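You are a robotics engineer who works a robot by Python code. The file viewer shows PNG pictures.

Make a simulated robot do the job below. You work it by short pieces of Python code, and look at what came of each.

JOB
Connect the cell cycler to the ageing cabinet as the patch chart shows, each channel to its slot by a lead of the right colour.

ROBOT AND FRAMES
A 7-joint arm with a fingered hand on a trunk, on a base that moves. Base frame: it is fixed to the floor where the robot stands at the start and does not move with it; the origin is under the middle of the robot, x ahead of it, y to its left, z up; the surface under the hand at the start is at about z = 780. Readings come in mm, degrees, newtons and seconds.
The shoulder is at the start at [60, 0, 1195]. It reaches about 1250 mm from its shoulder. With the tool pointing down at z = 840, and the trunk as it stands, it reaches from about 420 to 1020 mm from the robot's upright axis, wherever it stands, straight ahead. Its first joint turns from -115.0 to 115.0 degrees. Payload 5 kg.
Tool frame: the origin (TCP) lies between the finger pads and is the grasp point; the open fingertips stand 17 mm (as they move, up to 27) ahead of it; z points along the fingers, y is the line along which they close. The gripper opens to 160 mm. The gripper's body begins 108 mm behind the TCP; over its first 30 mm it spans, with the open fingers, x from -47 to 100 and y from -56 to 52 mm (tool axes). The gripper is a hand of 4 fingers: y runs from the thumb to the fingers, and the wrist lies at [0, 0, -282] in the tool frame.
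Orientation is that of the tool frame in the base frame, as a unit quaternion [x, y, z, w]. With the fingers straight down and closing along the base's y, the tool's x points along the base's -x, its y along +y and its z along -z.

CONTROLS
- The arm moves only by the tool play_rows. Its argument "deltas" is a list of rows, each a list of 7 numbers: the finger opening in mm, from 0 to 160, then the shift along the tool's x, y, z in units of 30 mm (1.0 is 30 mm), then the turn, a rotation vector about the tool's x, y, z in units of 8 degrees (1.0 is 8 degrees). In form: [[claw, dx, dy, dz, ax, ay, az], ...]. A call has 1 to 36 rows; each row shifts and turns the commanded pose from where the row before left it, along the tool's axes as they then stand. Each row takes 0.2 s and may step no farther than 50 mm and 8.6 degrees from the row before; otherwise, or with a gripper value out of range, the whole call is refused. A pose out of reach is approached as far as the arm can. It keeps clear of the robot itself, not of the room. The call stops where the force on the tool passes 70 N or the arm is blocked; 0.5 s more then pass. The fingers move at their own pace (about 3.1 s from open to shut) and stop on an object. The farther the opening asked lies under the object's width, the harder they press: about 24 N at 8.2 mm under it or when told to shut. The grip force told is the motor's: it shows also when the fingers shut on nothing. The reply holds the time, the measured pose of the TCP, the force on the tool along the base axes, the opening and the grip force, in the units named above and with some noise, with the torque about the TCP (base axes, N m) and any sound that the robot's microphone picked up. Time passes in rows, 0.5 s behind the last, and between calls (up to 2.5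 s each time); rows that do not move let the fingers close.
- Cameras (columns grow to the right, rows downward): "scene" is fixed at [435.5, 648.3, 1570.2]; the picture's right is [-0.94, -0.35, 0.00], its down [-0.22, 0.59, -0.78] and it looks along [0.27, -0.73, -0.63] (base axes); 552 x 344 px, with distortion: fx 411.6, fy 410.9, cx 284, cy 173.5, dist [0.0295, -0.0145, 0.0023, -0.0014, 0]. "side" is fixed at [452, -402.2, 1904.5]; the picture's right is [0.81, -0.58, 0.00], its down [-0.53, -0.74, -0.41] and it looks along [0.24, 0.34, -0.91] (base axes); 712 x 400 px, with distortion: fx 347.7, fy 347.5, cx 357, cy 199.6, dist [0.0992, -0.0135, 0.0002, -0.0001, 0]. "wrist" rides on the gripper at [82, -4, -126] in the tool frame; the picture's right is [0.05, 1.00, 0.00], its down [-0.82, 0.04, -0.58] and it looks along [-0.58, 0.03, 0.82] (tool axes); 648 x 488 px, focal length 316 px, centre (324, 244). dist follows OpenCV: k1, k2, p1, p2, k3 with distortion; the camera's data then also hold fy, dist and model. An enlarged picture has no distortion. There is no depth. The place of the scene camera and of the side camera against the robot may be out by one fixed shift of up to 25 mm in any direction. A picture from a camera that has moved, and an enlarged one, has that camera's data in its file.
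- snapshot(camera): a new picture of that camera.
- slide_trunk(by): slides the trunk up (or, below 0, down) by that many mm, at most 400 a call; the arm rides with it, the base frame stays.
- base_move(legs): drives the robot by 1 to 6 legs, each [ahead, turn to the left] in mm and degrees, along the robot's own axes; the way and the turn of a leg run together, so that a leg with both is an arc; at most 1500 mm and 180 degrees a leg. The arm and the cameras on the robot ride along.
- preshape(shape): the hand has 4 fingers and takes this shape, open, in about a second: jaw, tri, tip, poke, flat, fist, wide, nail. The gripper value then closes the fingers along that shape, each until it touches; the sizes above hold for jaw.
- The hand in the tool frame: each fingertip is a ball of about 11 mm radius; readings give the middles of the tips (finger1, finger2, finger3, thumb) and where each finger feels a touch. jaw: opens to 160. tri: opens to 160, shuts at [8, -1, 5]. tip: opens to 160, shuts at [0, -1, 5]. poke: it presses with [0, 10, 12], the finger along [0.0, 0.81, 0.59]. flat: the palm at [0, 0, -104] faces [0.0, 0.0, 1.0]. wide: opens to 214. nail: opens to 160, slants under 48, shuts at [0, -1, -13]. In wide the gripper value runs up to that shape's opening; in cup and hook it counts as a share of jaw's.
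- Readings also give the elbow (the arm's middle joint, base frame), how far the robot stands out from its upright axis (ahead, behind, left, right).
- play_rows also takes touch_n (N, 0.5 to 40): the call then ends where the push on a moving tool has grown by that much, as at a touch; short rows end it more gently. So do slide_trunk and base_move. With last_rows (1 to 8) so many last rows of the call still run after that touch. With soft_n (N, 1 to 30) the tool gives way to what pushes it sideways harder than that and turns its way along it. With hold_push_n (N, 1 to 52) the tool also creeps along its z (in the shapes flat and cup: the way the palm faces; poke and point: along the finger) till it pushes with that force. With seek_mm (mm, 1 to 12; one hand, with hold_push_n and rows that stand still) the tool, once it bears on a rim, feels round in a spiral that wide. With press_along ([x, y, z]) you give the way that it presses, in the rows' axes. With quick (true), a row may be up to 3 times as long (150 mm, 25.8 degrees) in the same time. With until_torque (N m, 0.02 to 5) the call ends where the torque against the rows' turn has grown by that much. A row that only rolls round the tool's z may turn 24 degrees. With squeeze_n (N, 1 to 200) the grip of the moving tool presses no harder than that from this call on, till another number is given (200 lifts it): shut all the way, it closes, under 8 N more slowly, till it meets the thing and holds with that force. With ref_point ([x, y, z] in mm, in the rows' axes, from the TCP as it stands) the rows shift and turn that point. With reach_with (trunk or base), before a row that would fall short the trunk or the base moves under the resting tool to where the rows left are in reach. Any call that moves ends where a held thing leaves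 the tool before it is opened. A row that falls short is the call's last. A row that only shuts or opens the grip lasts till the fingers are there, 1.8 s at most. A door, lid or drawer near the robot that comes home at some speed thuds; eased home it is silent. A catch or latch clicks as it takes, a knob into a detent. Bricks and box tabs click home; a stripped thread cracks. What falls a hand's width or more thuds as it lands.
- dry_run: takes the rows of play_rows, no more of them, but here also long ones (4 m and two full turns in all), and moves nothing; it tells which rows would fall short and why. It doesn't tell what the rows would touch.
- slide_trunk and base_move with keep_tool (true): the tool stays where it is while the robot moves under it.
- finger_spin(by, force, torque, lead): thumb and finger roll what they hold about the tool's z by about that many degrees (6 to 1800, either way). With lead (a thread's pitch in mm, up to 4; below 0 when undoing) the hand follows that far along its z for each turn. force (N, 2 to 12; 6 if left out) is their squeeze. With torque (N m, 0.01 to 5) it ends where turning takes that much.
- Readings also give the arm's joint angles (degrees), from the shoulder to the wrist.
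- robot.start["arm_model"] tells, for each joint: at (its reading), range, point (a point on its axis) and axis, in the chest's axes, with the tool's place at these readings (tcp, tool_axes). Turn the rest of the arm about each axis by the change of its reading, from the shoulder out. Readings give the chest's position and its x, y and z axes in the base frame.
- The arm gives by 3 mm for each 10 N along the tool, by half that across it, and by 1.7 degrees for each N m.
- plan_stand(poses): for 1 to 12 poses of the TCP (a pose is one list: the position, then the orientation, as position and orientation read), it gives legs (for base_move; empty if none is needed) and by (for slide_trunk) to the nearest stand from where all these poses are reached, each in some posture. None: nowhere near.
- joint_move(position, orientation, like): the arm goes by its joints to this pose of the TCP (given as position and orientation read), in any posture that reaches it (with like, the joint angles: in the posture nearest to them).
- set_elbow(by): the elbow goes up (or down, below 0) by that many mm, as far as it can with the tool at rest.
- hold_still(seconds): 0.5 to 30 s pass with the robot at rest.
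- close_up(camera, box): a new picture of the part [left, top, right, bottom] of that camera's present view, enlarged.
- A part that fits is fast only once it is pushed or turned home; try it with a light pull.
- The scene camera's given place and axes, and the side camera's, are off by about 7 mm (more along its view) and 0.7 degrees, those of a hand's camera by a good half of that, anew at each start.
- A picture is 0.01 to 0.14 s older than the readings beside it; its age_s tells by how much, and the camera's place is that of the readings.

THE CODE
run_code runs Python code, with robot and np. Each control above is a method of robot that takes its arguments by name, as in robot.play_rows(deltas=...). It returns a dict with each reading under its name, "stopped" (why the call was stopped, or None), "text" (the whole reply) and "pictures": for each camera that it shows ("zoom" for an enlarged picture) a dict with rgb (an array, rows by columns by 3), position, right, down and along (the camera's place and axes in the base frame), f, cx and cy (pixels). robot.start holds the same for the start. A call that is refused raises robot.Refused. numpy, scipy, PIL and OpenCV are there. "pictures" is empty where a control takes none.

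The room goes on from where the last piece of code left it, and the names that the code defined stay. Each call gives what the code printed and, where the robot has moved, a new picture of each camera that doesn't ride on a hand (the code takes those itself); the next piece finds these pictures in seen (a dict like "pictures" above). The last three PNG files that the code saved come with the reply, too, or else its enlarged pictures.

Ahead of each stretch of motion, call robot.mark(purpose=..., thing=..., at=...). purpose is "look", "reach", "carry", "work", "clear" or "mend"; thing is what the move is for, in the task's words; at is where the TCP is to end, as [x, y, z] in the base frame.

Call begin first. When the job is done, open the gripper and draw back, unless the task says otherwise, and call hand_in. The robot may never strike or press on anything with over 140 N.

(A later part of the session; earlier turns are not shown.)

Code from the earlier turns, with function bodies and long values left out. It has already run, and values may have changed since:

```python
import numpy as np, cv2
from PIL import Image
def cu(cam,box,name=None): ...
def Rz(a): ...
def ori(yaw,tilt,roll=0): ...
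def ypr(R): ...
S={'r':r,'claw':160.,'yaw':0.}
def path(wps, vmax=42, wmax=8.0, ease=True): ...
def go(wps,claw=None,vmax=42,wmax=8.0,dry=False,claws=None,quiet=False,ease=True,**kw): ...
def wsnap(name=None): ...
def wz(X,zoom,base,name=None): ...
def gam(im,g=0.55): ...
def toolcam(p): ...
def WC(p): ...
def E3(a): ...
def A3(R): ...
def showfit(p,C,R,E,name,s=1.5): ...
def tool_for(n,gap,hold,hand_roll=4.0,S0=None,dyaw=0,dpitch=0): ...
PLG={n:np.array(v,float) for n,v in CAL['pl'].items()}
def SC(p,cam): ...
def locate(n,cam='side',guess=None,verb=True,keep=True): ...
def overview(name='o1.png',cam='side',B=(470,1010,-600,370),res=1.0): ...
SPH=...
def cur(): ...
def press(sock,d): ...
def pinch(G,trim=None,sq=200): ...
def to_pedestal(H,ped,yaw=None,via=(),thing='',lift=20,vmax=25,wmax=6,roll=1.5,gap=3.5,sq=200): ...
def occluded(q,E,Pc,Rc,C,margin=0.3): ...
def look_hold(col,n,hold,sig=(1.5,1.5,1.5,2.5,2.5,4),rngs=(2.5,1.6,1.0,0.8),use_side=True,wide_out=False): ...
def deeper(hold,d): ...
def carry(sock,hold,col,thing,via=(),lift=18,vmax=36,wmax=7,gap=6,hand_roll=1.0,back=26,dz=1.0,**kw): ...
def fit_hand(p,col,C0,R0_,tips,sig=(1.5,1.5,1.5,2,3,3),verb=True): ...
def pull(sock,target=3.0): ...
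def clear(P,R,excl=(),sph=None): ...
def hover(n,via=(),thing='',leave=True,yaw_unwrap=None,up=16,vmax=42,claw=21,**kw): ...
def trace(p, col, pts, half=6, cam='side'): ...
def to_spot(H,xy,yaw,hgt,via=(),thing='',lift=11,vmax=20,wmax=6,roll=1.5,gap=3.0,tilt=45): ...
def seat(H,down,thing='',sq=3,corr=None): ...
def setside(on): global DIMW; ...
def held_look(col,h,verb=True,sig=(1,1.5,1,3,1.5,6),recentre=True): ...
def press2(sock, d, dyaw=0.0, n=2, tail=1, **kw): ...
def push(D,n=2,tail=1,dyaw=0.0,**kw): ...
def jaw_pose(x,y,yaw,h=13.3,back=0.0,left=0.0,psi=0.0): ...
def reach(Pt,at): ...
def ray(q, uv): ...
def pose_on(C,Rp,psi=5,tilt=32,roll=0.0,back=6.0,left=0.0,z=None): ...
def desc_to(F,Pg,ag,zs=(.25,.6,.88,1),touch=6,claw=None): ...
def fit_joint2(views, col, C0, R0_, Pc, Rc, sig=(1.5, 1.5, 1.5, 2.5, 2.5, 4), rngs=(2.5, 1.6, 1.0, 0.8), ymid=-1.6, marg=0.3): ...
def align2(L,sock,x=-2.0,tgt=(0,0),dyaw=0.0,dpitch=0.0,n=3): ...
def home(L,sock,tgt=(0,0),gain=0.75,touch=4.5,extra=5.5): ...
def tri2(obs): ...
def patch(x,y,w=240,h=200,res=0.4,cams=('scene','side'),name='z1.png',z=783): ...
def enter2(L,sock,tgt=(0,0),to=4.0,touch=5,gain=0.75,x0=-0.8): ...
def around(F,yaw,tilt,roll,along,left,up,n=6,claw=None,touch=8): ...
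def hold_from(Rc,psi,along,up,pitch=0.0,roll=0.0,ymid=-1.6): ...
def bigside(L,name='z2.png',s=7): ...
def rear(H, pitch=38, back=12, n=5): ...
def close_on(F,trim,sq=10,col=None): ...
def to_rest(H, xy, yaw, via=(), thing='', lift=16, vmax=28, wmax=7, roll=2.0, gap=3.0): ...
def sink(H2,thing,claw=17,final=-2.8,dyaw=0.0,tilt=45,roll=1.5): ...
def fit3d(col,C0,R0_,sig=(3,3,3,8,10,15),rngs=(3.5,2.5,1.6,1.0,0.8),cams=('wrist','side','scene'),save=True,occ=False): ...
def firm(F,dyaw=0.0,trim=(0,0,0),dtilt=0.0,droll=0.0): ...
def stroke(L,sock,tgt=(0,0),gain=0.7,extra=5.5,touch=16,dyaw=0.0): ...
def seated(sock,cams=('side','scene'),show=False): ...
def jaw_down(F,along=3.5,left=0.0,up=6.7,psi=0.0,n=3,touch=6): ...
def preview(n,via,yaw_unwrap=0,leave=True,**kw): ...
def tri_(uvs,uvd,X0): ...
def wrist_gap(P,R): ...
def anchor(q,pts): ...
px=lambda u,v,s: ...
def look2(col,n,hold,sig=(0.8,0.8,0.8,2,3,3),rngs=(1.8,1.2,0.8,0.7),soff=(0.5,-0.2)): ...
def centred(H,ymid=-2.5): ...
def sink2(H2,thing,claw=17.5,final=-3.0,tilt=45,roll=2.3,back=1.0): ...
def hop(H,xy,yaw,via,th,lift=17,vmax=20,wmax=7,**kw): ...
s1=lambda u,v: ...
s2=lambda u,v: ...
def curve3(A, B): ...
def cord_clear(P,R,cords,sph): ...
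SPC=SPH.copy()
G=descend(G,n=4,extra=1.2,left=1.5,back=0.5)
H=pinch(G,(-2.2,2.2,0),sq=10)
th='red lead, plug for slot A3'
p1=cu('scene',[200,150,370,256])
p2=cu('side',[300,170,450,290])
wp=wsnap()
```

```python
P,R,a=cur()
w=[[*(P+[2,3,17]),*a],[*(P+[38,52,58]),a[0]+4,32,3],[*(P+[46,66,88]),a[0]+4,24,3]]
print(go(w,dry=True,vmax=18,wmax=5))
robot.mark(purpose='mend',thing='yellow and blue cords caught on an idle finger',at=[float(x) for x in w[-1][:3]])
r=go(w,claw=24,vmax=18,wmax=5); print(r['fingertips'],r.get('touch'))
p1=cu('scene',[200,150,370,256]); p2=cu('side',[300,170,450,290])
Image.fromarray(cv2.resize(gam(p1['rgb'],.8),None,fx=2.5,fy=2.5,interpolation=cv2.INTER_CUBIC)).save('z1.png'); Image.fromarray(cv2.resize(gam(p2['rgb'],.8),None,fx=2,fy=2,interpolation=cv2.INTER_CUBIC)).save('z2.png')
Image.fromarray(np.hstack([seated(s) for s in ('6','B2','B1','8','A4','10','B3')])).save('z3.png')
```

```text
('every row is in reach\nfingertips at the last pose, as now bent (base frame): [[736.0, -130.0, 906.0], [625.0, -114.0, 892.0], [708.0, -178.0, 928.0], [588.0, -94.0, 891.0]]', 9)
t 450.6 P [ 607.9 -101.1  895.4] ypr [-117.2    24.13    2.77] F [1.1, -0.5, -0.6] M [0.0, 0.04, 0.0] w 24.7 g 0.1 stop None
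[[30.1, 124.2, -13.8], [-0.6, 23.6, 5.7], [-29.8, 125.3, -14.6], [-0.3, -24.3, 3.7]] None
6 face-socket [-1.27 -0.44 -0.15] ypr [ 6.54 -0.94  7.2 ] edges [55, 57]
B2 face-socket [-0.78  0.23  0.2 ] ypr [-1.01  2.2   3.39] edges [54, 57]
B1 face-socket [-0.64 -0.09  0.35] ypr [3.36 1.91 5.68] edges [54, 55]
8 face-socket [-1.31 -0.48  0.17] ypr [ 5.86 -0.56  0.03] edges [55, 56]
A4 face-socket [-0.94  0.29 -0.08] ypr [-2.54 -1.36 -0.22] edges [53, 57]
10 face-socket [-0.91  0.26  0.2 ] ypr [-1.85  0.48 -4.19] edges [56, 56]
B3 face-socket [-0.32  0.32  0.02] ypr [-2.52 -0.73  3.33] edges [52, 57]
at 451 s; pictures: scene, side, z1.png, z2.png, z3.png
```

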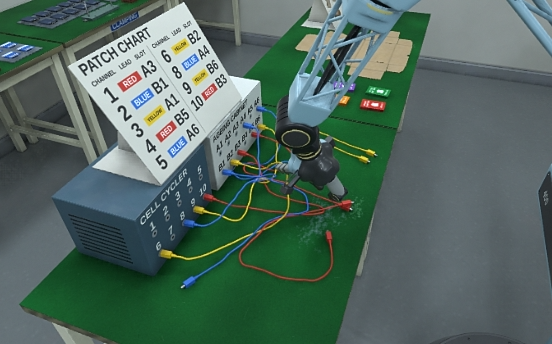

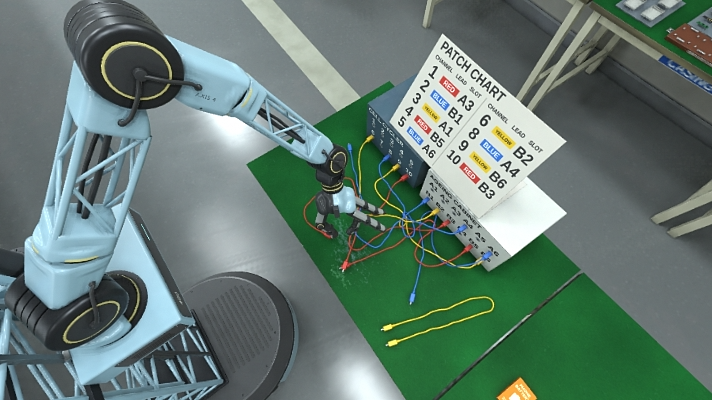

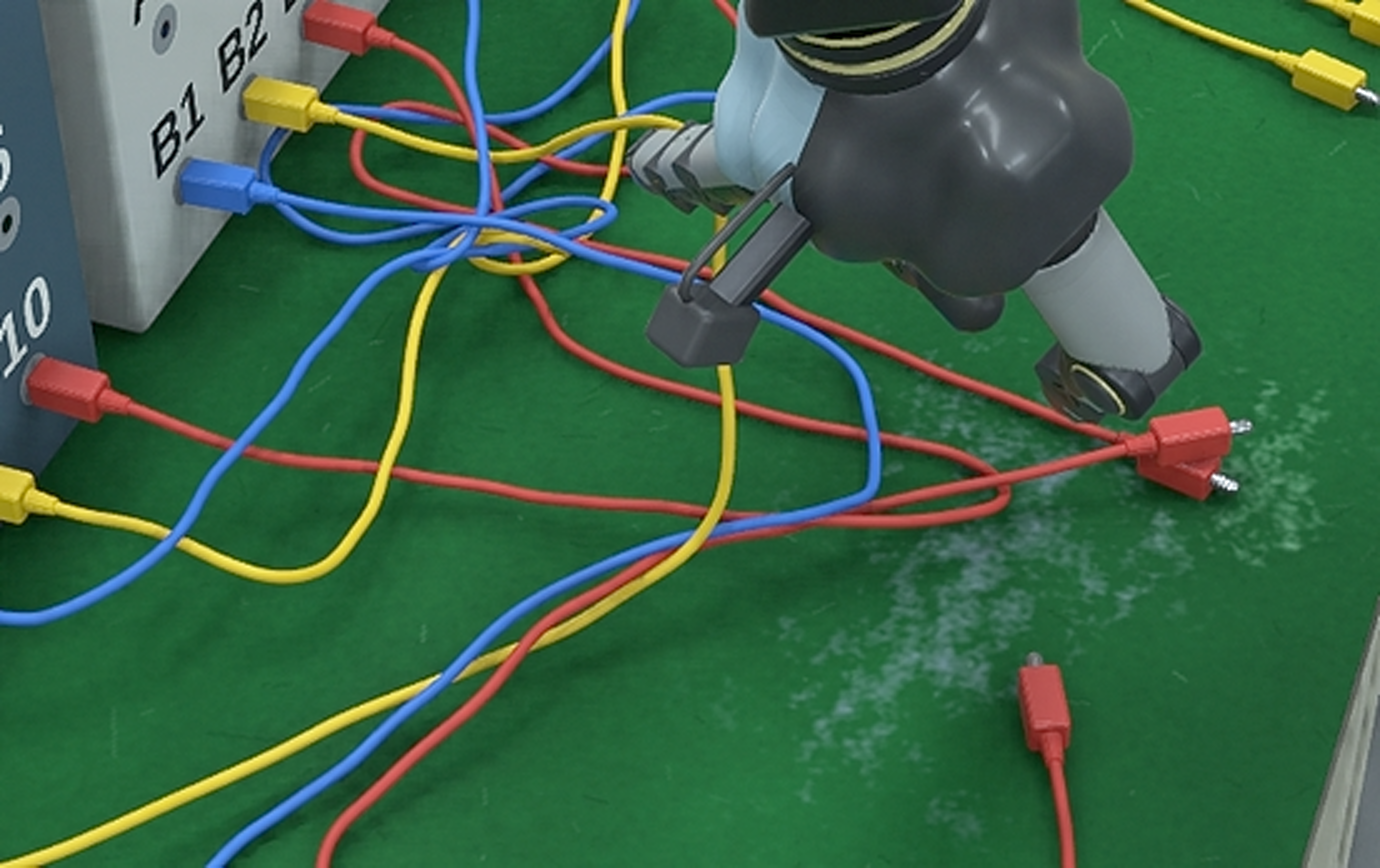

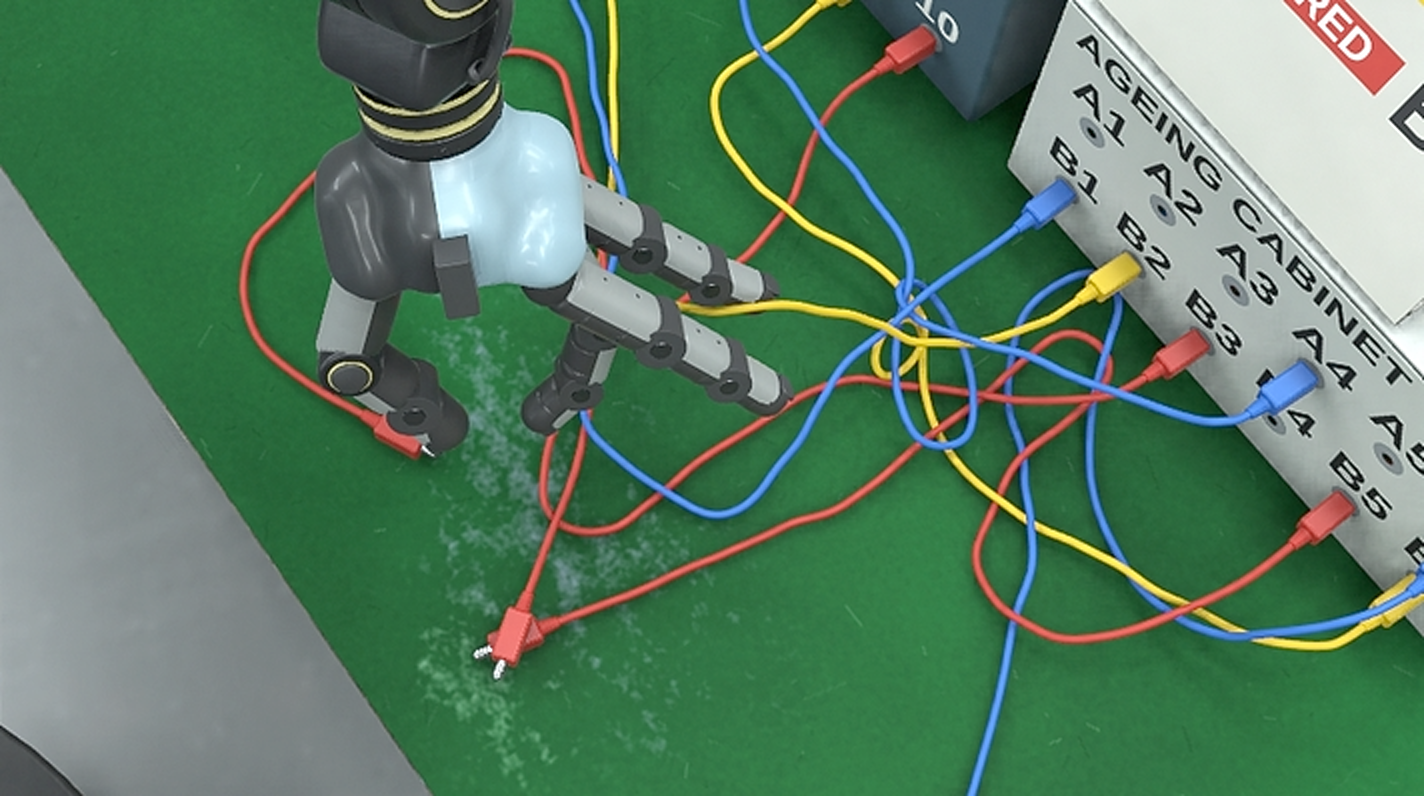

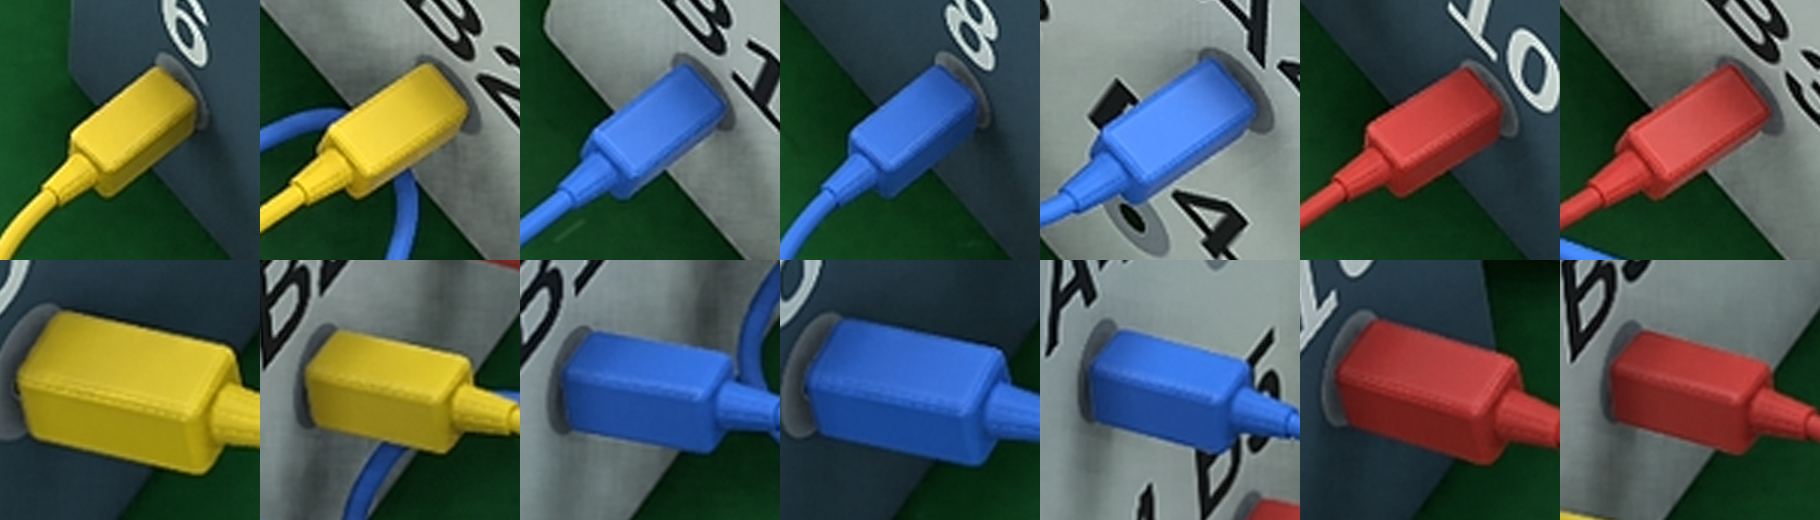

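```python
P,R,a=cur()
w=[[*(P+[2,50,-22]),a[0]+2,10,-3]]
print(go(w,dry=True,vmax=16,wmax=5))
robot.mark(purpose='mend',thing='yellow cord caught on an idle finger',at=[float(x) for x in w[-1][:3]])
r=go(w,vmax=16,wmax=5); print(r['fingertips'],r.get('touch'))
p1=cu('scene',[200,150,370,256]); p2=cu('side',[300,170,450,290])
Image.fromarray(cv2.resize(gam(p1['rgb'],.8),None,fx=2.5,fy=2.5,interpolation=cv2.INTER_CUBIC)).save('z1.png'); Image.fromarray(cv2.resize(gam(p2['rgb'],.8),None,fx=2,fy=2,interpolation=cv2.INTER_CUBIC)).save('z2.png')
```

```text
('every row is in reach\nfingertips at the last pose, as now bent (base frame): [[744.0, -79.0, 885.0], [630.0, -63.0, 867.0], [712.0, -131.0, 888.0], [588.0, -43.0, 871.0]]', 6)
t 452.9 P [610.3 -51.6 872.8] ypr [-115.38   10.17   -3.04] F [-0.2, 0.4, -0.4] M [0.0, -0.02, -0.03] w 24.7 g 0.0 stop None
[[30.1, 124.2, -13.8], [-0.6, 23.6, 5.7], [-29.8, 125.3, -14.6], [-0.3, -24.3, 3.7]] None
at 453 s; pictures: scene, side, z1.png, z2.png
```

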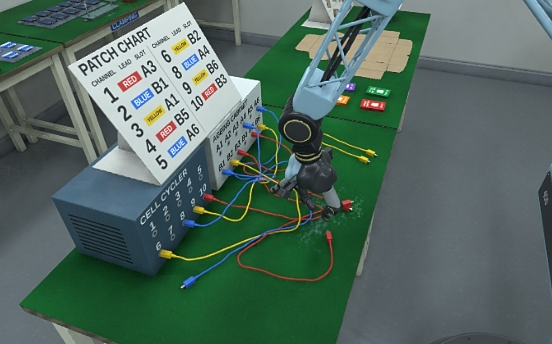

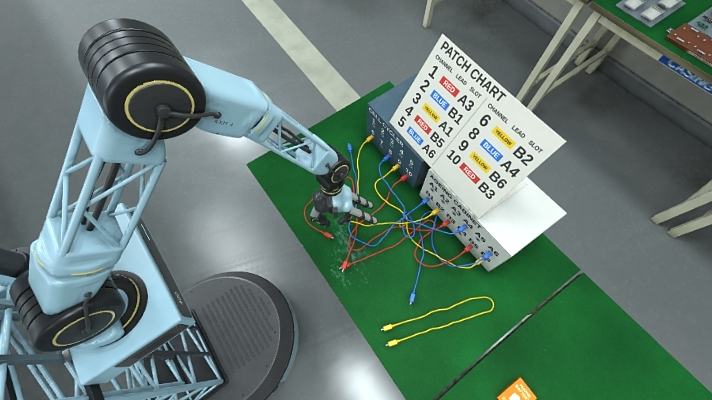

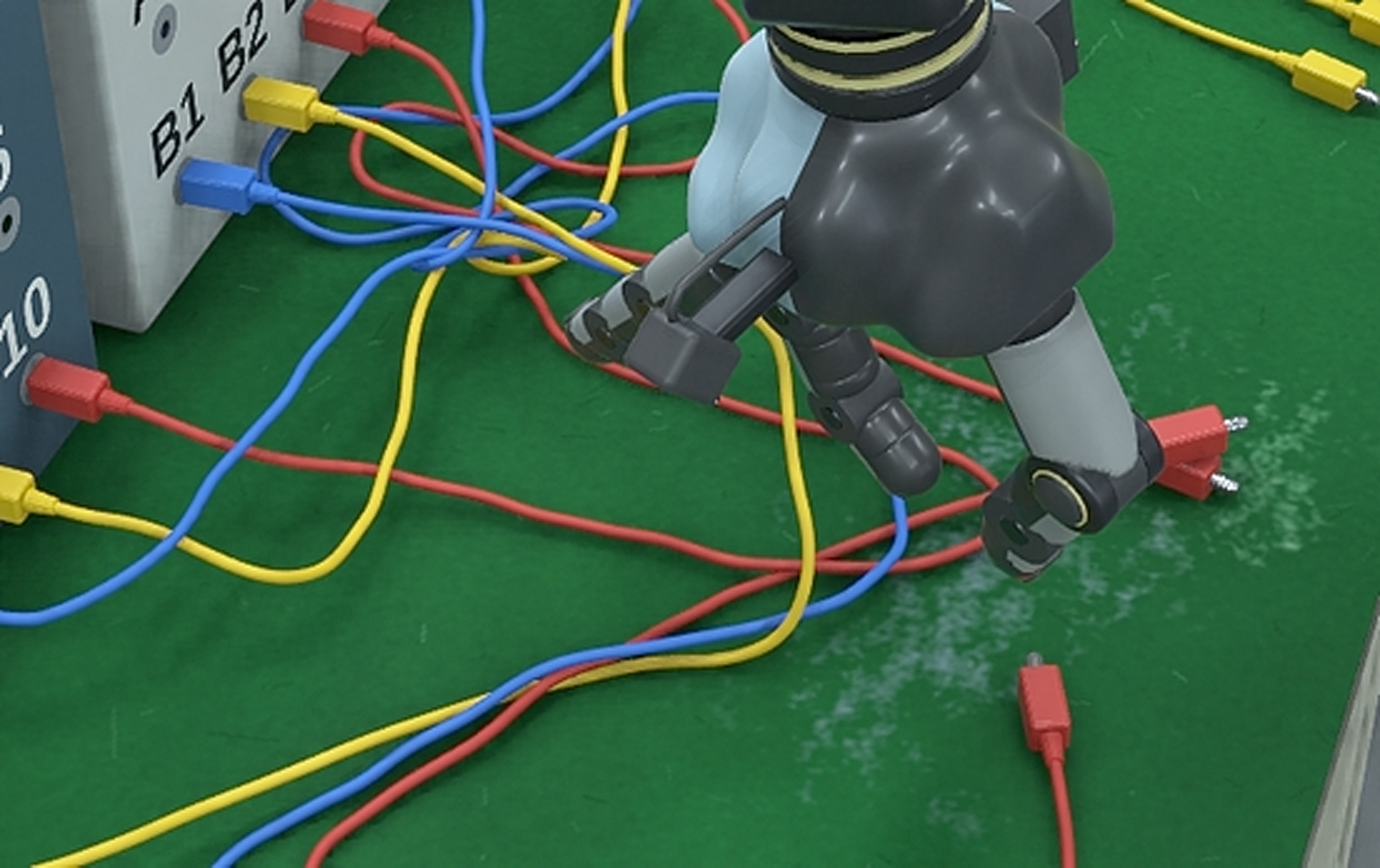

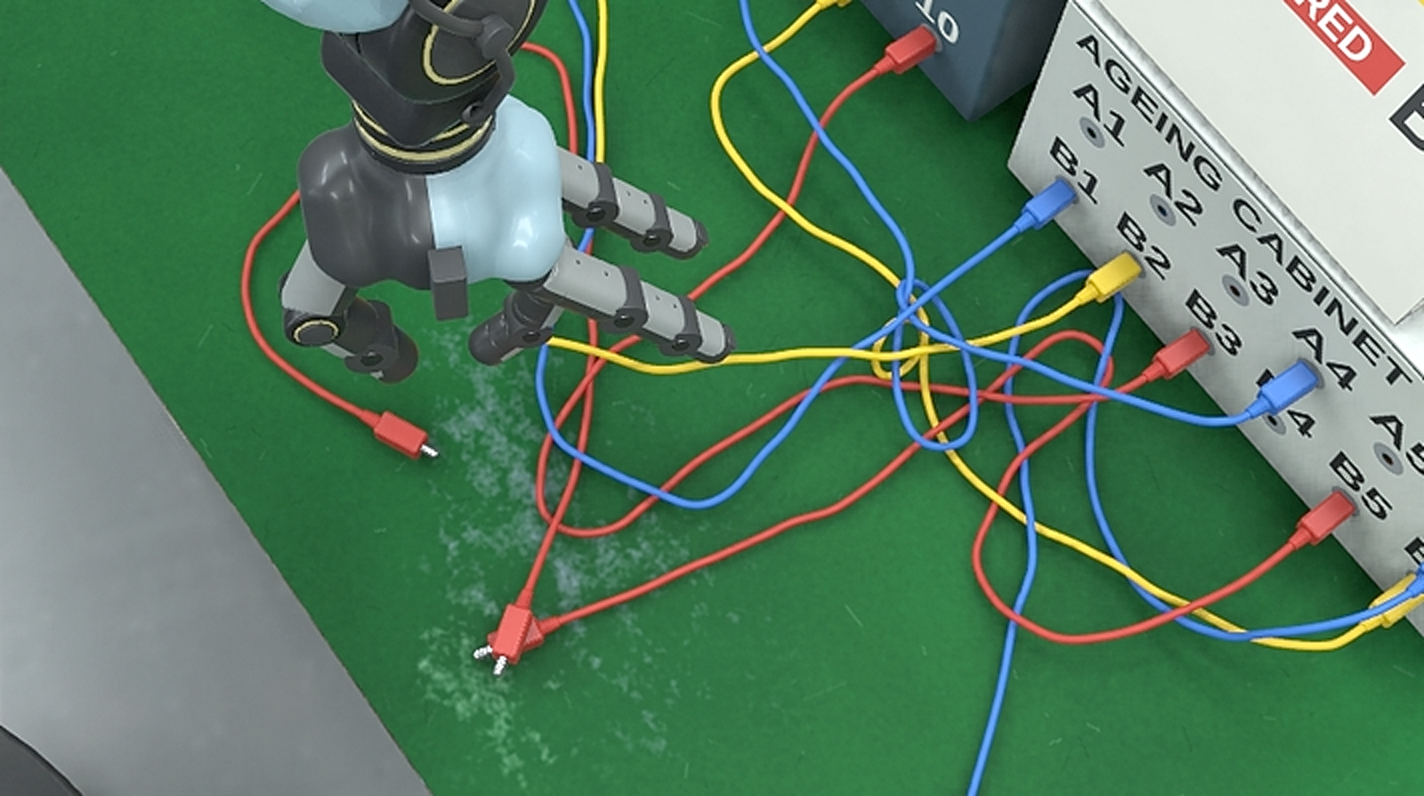

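```python
q1=SC(p1,'scene'); q2=SC(p2,'side'); s1=lambda u,v:(u/2.5,v/2.5); s2=lambda u,v:(u/2,v/2)
print('yellow'); SY1=curve3([(800,610),(808,540),(793,430),(780,340),(620,268),(520,210),(420,155)],[(545,340),(600,355),(660,372),(730,360),(830,353),(920,353),(1000,337),(1060,315)])
print('blue'); SB1=curve3([(850,597),(900,545),(610,268),(520,228)],[(545,345),(540,400),(565,448),(630,482),(700,505),(745,482),(800,420),(830,375),(880,330),(940,288)])
F=fit3d('R',[559,-173,799.7],E3([-153,0,0]),sig=(2,2,1,6,3,3),cams=('side','scene'))
PLG['R1a']=np.array([*F['C'][:2],A3(F['Rp'])[0]])
locate('Bl1a',cam='scene',guess=[790,235,50]); locate('R1b'); im=overview('o2.png','scene')
```

```text
yellow
[664. -56. 797.] [2.74, 2.74]
[661. -63. 821.] [0.2, 0.2]
[677. -92. 838.] [0.13, 0.13]
[ 690. -118.  851.] [0.15, 0.15]
[ 760. -150.  835.] [0.23, 0.23]
[ 810. -180.  823.] [0.34, 0.34]
[ 857. -198.  821.] [0.0, 0.0]
blue
[650. -74. 788.] [0.12, 0.12]
[ 643. -105.  785.] [0.17, 0.17]
[ 768. -162.  822.] [0.29, 0.29]
[ 802. -161.  832.] [0.54, 0.54]
C [ 556.89 -174.32  800.16] ypr [-160.54    4.16    4.51] edges [44, 33] fit [ 2.48  0.22  0.46 -7.54  4.16  4.51]
Bl1a not found
R1b side [578.11 -51.24 -65.09] moved [-1.79 -1.72 14.07] n 55 res 0.15
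at 453 s; pictures: z1.png, o2.png
```

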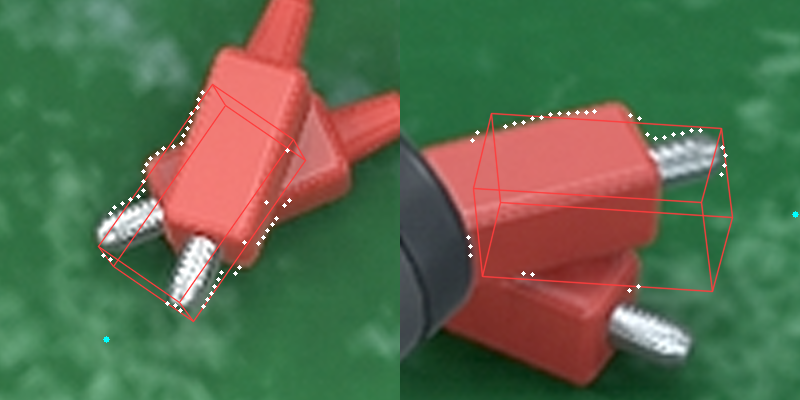

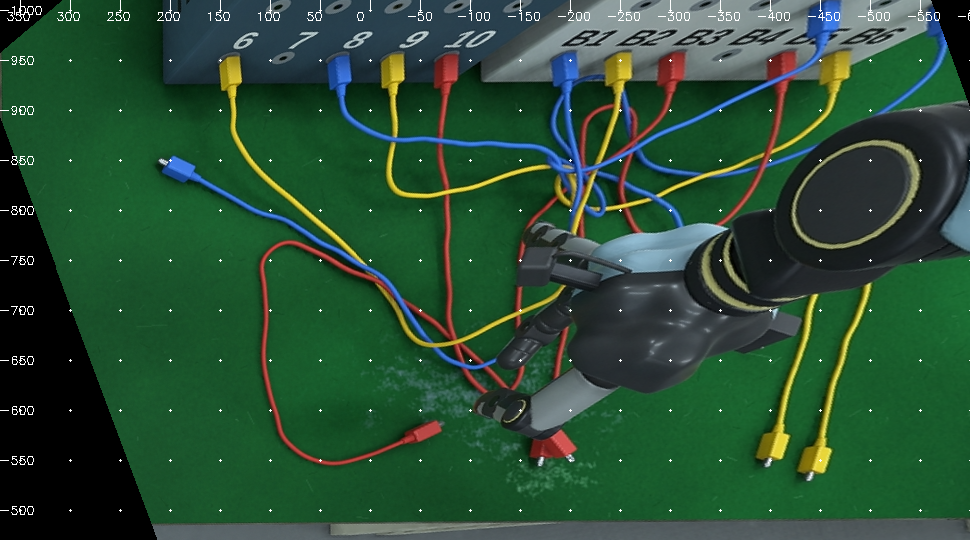

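```python
F=fit3d('R',[564.5,-171,800],E3([-149,-3,0]),sig=(1.5,1.5,1,4,3,3),cams=('side','scene'),rngs=(2,1.5,1.0,0.8))
locate('Bl1a',cam='scene',guess=[842,193,68])
SY1=np.array([[690,-20,785],[664,-56,797],[661,-63,821],[677,-92,838],[690,-118,851],[725,-137,845],[760,-150,835],[810,-180,823],[857,-198,821]],float)
CO={'Y1':SY1,'Bl1':np.array([[650,-74,788],[643,-105,785],[680,-170,788],[768,-162,822],[802,-161,832]],float)}
Pg,ag=pose_on(F['C'],F['Rp'],psi=7,tilt=33,roll=1.5,back=6.5,z=803.4); print(Pg,ag,cord_clear(Pg,ori(*ag),CO,SPH),clear(Pg,ori(*ag),['R1a']))
P,R,a=cur(); f=Rz(ag[0])[:,0]; Ph=Pg+[0,0,17]-2*f
w=[[*(P+[-12,-22,22]),a[0]-5,14,0],[575,-150,880,-138,27,1.5],[*(Ph+[0,0,18]-4*f),*ag],[*Ph,*ag]]
print(go(w,dry=True,vmax=26)); print([min(x[1] for x in cord_clear(p_,R_,CO,SPH)) for p_,R_ in path(w,26)])
```

```text
C [ 564.13 -171.88  800.74] ypr [-143.47   -3.01    0.86] edges [50, 33] fit [ 0.81  0.57  0.7   5.52 -0.02  1.15]
Bl1a scene [840.22 192.92  64.38] moved [-61.01 -78.25  69.44] n 58 res 0.2
[ 572.17 -166.81  807.62] [-136.47   33.      1.5 ] [('Y1', 12.3, 14), ('Bl1', 40.2, 10)] [(1.5, 'R3a', 3), (53.6, 'R1b', 2), (99.4, 'Bl3b', 9)]
('every row is in reach\nfingertips at the last pose, as now bent (base frame): [[683.0, -233.0, 824.0], [587.0, -185.0, 821.0], [646.0, -268.0, 858.0], [555.0, -150.0, 821.0]]', 9)
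[35.2, 47.2, 39.2, 50.6, 70.8, 71.9, 50.8, 34.9, 27.8]
at 453 s; pictures: scene, side, z1.png
```

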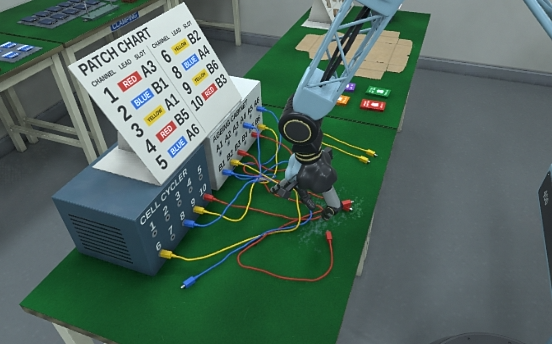

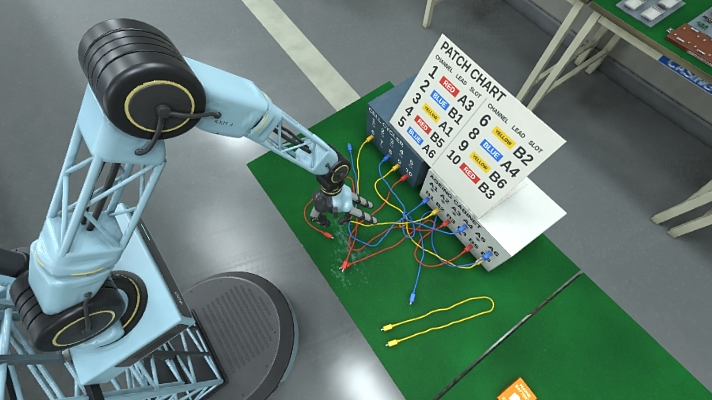

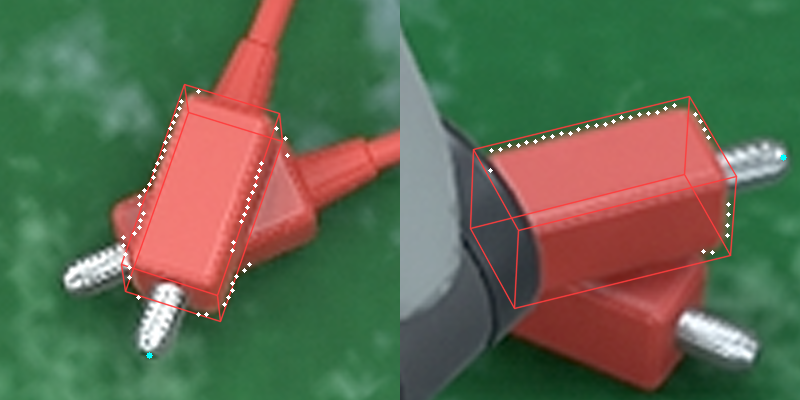

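```python
Pg,ag=pose_on(F['C'],F['Rp'],psi=7.5,tilt=36,roll=1.5,back=6.5,z=803.8); Ph=Pg+[0,0,17]-2*f; print(cord_clear(Pg,ori(*ag),CO,SPH))
w=[[*(P+[-12,-22,18]),a[0]-5,15,0],[577,-148,876,-132,29,1.5],[*(Ph+[0,0,18]-4*f),*ag],[*Ph,*ag]]
robot.mark(purpose='reach',thing='red lead, plug for slot A3',at=[float(x) for x in Pg])
r=go(w,claw=20,vmax=26); print(r.get('touch'))
F=fit3d('R',F['C'],F['Rp'],sig=(1.5,1.5,1.2,3,2,3),cams=('wrist',))
pin=F['Pc']+F['Rc']@[0,-1.2,5]; print(F['Rp'].T@(pin-F['C']))
```

```text
[('Y1', 7.3, 14), ('Bl1', 37.6, 10)]
t 455.2 P [ 575.1 -166.1  824.3] ypr [-135.83   35.79    1.49] F [-0.6, 0.0, -0.1] M [0.01, -0.03, -0.03] w 21.5 g 0.1 stop None
None
C [ 564.36 -171.49  799.26] ypr [-144.32   -3.75    3.84] edges [30] fit [-0.49 -0.2  -1.45 -0.83 -0.75  2.93]
[-7.57  2.25 22.12]
at 455 s; pictures: scene, side, z1.png
```

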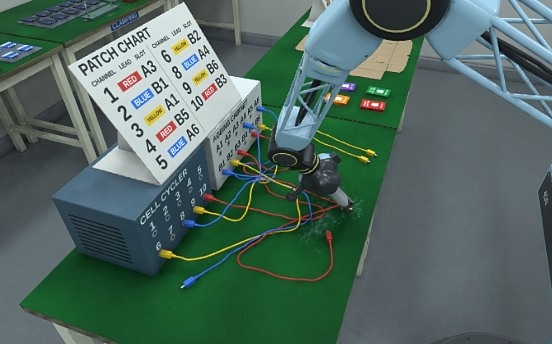

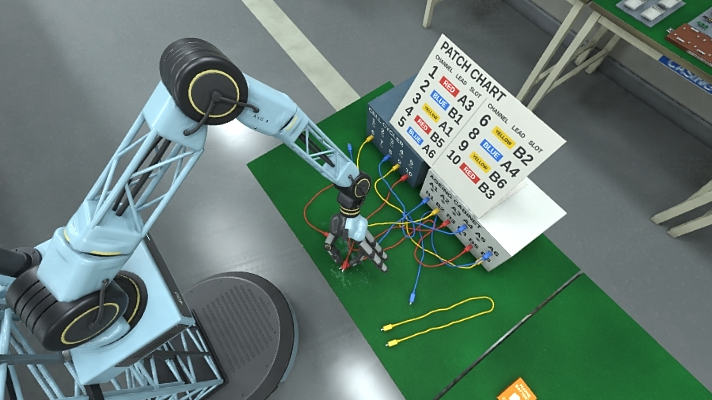

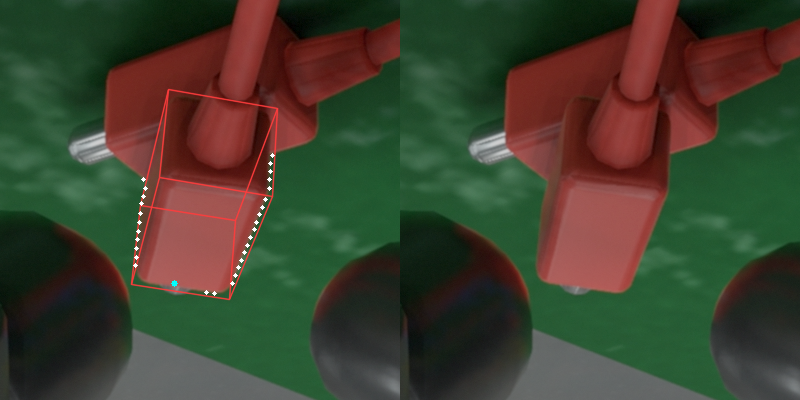

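```python
Pg,ag=pose_on(F['C'],F['Rp'],psi=7.5,tilt=36,roll=1.5,back=6.3,left=0.3,z=F['C'][2]+2.7)
r=desc_to(F,Pg,ag,claw=20)
F=fit3d('R',F['C'],F['Rp'],sig=(1.5,1.5,1.2,3,2,3),cams=('wrist',))
pin=F['Pc']+F['Rc']@[0,-1.2,5]; print(F['Rp'].T@(pin-F['C']))
```

```text
t 456.3 P [ 570.6 -165.8  806.6] ypr [-136.85   35.91    1.51] F [0.1, -1.0, -1.0] M [0.01, 0.0, 0.02] w 21.5 g 0.1 stop None
shift [ -2.4   -0.97 -18.99] [[29.5, 121.6, -11.8], [0.0, 20.8, 5.3], [-29.8, 125.3, -14.6], [0.2, -22.6, 3.9]] None
C [ 564.04 -171.75  799.67] ypr [-144.21   -4.33    3.64] edges [34] fit [ 0.43  0.05  0.38  0.15 -0.57 -0.19]
[-5.34 -0.6   3.07]
at 456 s; pictures: scene, side, z1.png
```

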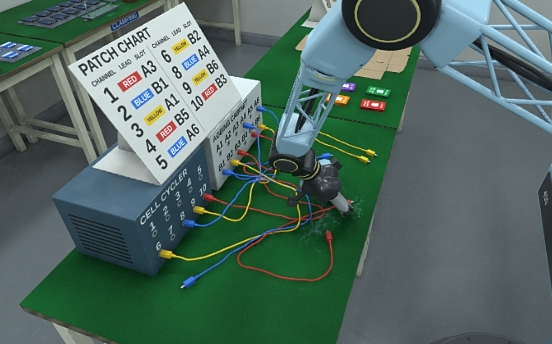

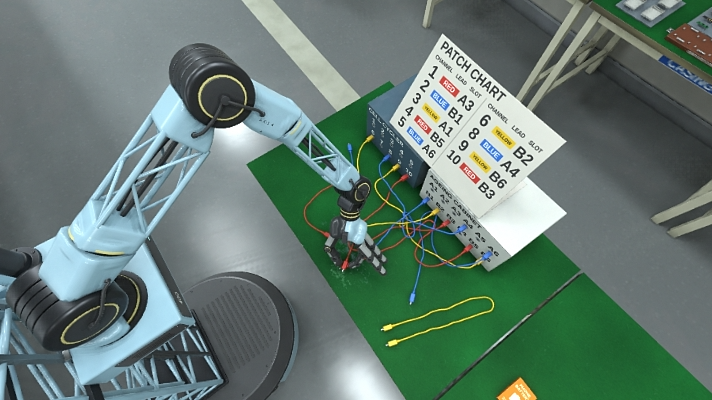

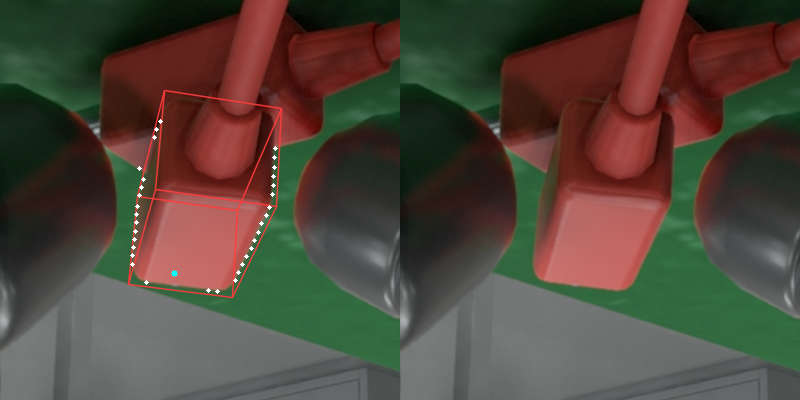

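```python
hold=firm(F,0,(-1.3,1.2,0))
```

```text
t 457.4 P [ 570.7 -167.1  808. ] ypr [-136.67   35.88    1.72] F [0.2, -0.2, 1.3] M [-0.02, -0.02, -0.03] w 9.4 g 18.8 stop None
[[29.5, 115.9, -8.1], [-0.1, 13.3, 6.3], [-29.7, 120.2, -12.4], [-0.4, -16.5, 2.0]] [None, [1.0, 7.4, 6.7], None, [-1.5, -5.4, 3.8]]
at 458 s; pictures: scene, side, z2.png
```

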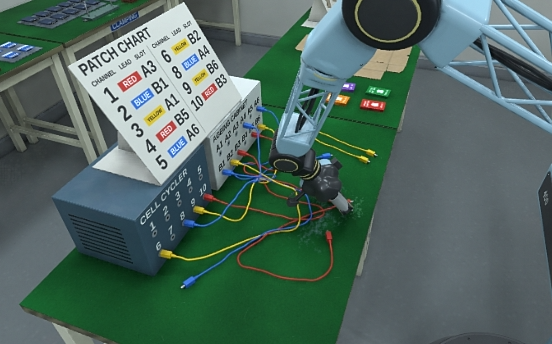

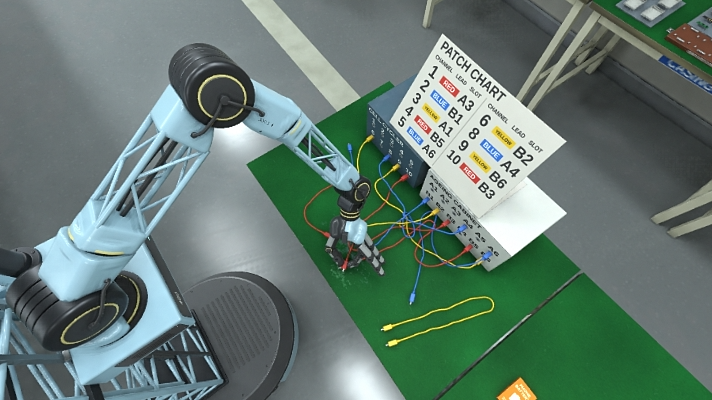

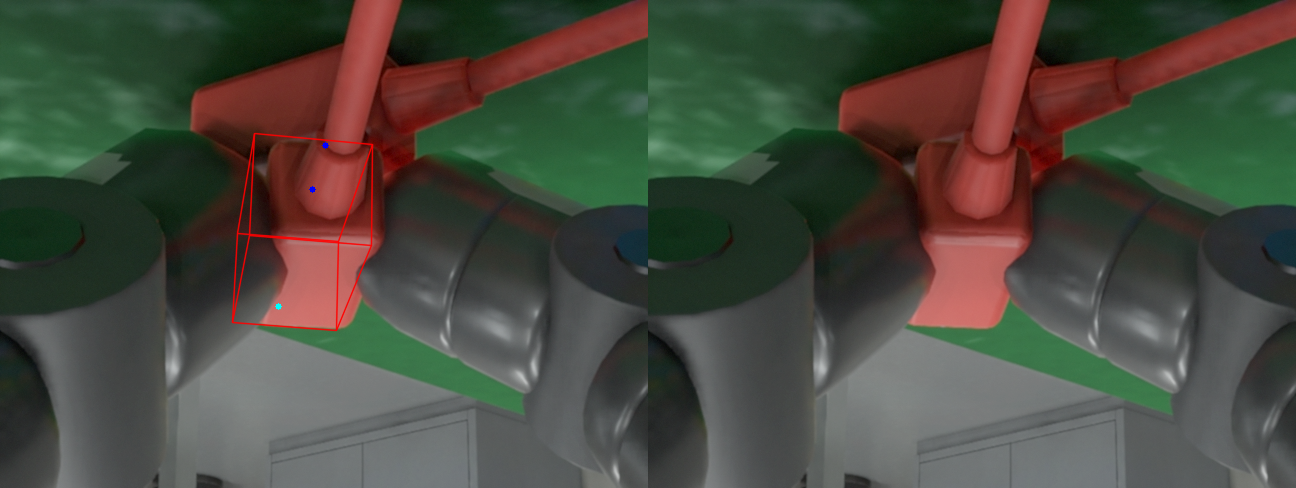

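```python
wp=wsnap(); Pc,Rc=toolcam(wp); P,R,a=cur()
hold1=hold_from(Rc,6.0,-5.0,3.0,-3.0,1.5,ymid=-0.6)
Pt,Rt=tool_for('A3',7,hold1,hand_roll=1.0,dyaw=1.5,dpitch=-1.5); at=ypr(Rt); print(Pt,at)
w=[[*(P+[0,0,30]),*a],[592,-245,885,-108,35,2],[690,-300,905,-48,35,1.5]]
print(go(w,dry=True,vmax=34,wmax=7)); print([min(x[1] for x in cord_clear(p_,R_,CO,SPC)) for p_,R_ in path(w,34,7)])
robot.mark(purpose='carry',thing='red lead, plug to slot A3',at=[float(x) for x in Pt])
r=go(w,vmax=34,wmax=7,squeeze_n=200); print(r['fingertips'],r.get('touch'))
wp=wsnap(); Pc,Rc=toolcam(wp); a1=wz(Pc+Rc@[0,0,8],4,wp); Image.fromarray(np.hstack([wp['rgb'],showfit(a1,Pc+Rc@hold1[0],Rc@hold1[1],[],None,s=1)])).save('z2.png')
p1=cu('scene',[180,130,390,300]); Image.fromarray(cv2.resize(gam(p1['rgb'],.8),None,fx=2.5,fy=2.5,interpolation=cv2.INTER_CUBIC)).save('z1.png')
```

```text
[ 892.26 -258.46  897.38] [ 7.81 34.36  1.  ]
('every row is in reach\nfingertips at the last pose, as now bent (base frame): [[757.0, -204.0, 894.0], [703.0, -294.0, 899.0], [791.0, -236.0, 932.0], [679.0, -312.0, 901.0]]', 16)
[18.5, 40.8, 54.3, 63.6, 72.4, 81.4, 89.9, 96.6, 95.3, 93.8, 91.1, 87.2, 82.9, 77.1, 73.1, 71.1]
t 461.2 P [ 690.3 -300.   903.8] ypr [-48.63  34.8    1.33] F [0.2, -0.2, -1.2] M [0.01, 0.03, 0.0] w 10.6 g 10.6 stop None
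[[30.3, 106.1, -0.9], [-0.1, 13.3, 6.3], [-30.6, 92.9, 4.9], [-0.1, -17.0, 3.0]] [None, [0.3, 6.0, 5.4], None, [0.2, -6.2, 4.6]]
at 461 s; pictures: scene, side, z2.png, z1.png
```

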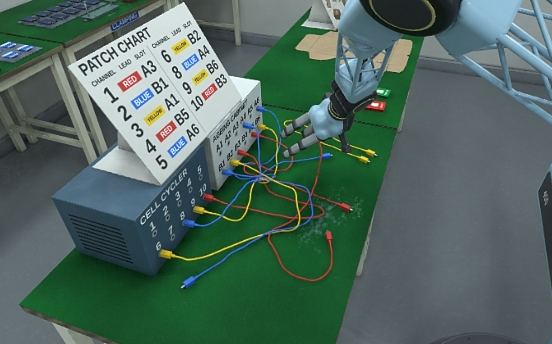

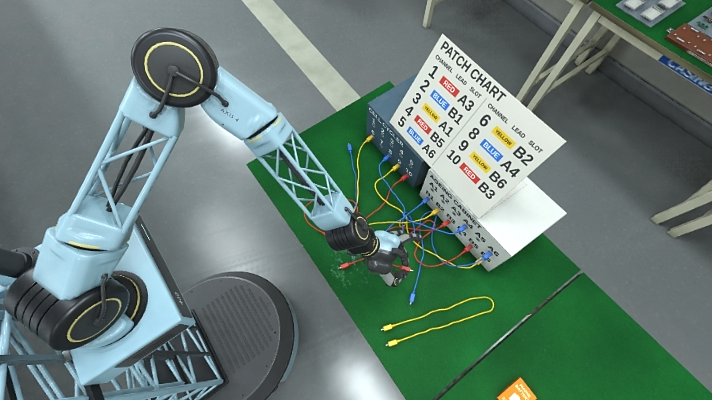

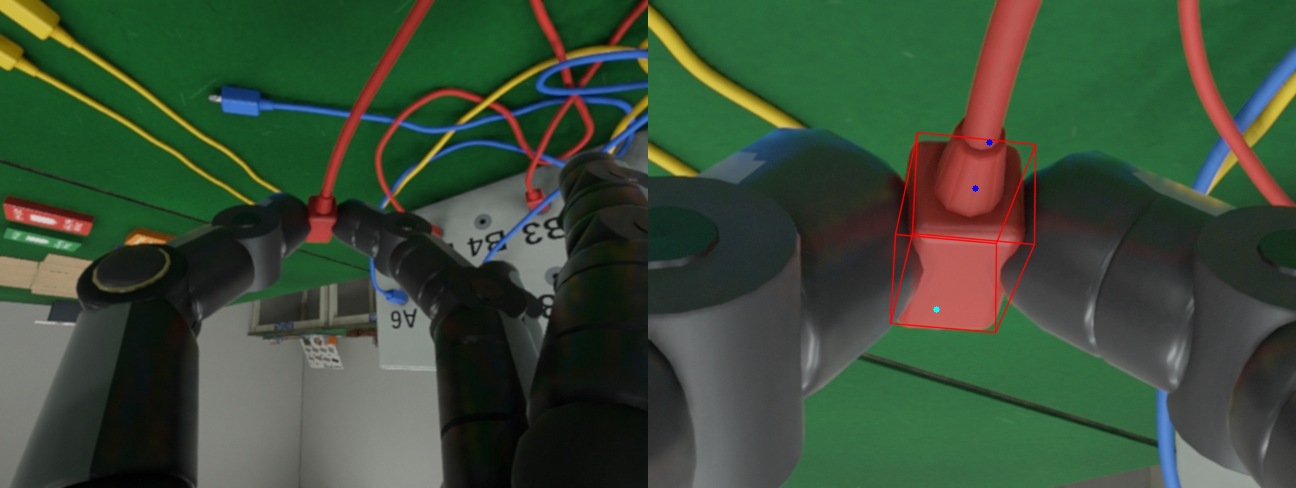

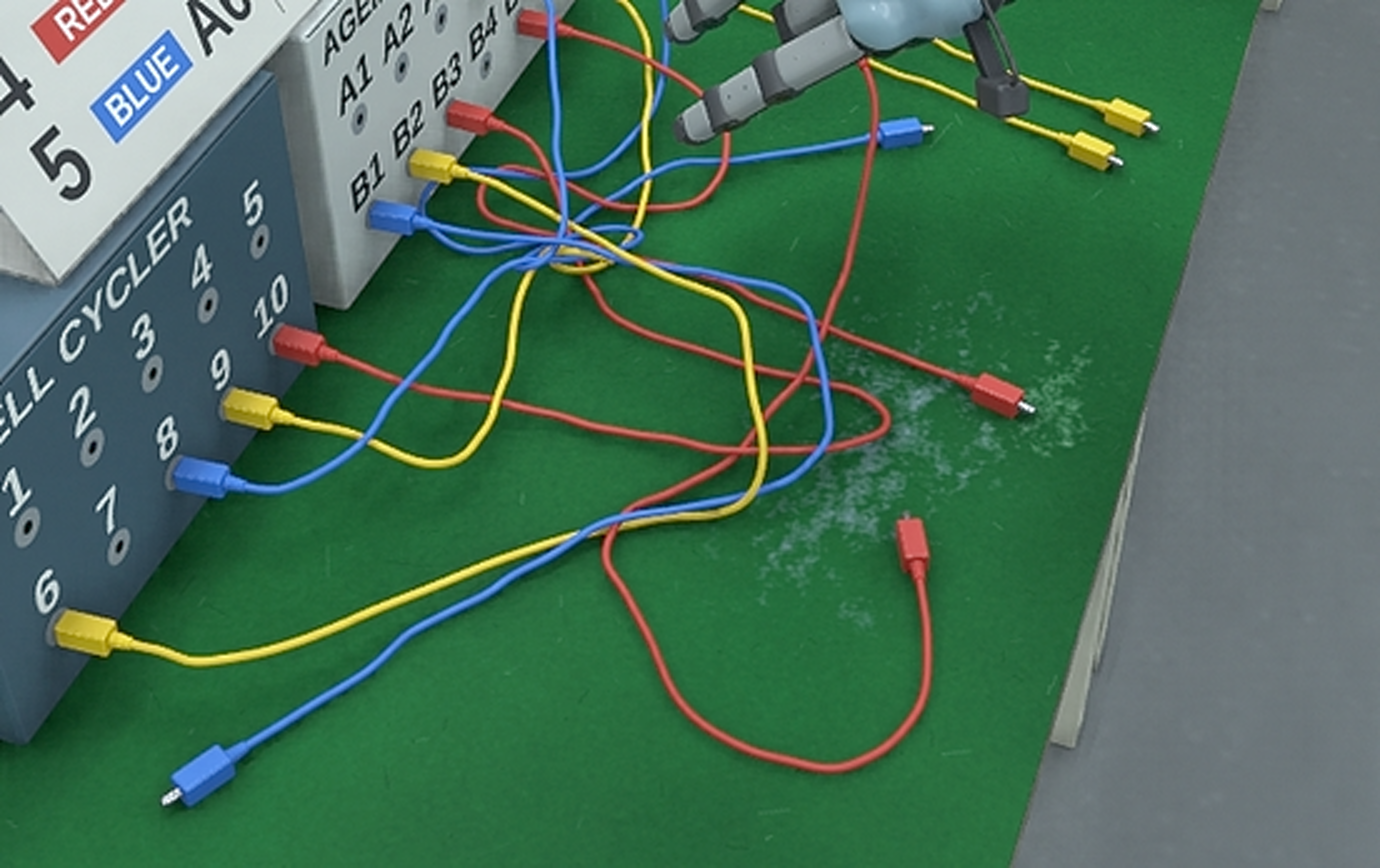

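```python
hold1=hold_from(Rc,6.0,-5.0,3.0,-3.5,1.2,ymid=-1.4)
Pt,Rt=tool_for('A3',8,hold1,hand_roll=1.0,dyaw=1.5,dpitch=-1.5); at=ypr(Rt)
w=[[790,-280,915,-8,34.5,1.2],[*(Pt+[-22,0,9]),*at],[*Pt,*at]]
print(go(w,dry=True,vmax=30,wmax=7)); print(min(clear(p_,R_,['R1a'],SPC)[0] for p_,R_ in path(w,30,7)))
r=go(w,vmax=30,wmax=7); print(r['fingertips'],r.get('touch'))
L=look_hold('R','A3',hold1,sig=(2,2,2,3,5,4),rngs=(3.5,2.5,1.6,1.0,0.8)); bigside(L)
```

```text
('every row is in reach\nfingertips at the last pose, as now bent (base frame): [[850.0, -156.0, 884.0], [892.0, -243.0, 893.0], [905.0, -162.0, 911.0], [895.0, -274.0, 895.0]]', 12)
(9.0, 'A4', 1)
t 464.1 P [ 889.3 -255.5  896.9] ypr [ 8.16 32.54  0.96] F [0.4, 0.5, 0.1] M [-0.04, -0.02, 0.04] w 10.1 g 11.4 stop None
[[30.1, 94.1, 5.0], [-0.1, 13.3, 6.3], [-29.8, 94.3, 5.3], [-0.1, -17.0, 3.0]] [None, [0.8, 6.7, 4.6], None, [0.0, -7.1, 3.6]]
sockets ['A5', 'B4'] ['A1', 'A2', 'A3', 'A5'] edges [7, 0] fit [-0.77  0.22  0.33  1.47 -0.8   0.12]
plug ypr [ 3.62 -2.4   0.63] hand [ 8.09 32.69  0.9 ] pinch vs plug [-4.15 -0.7   2.72] TIP-SOCKET [-10.35   2.24   0.86] sd 0.69 0.71
at 464 s; pictures: scene, side, z1.png, z2.png
```

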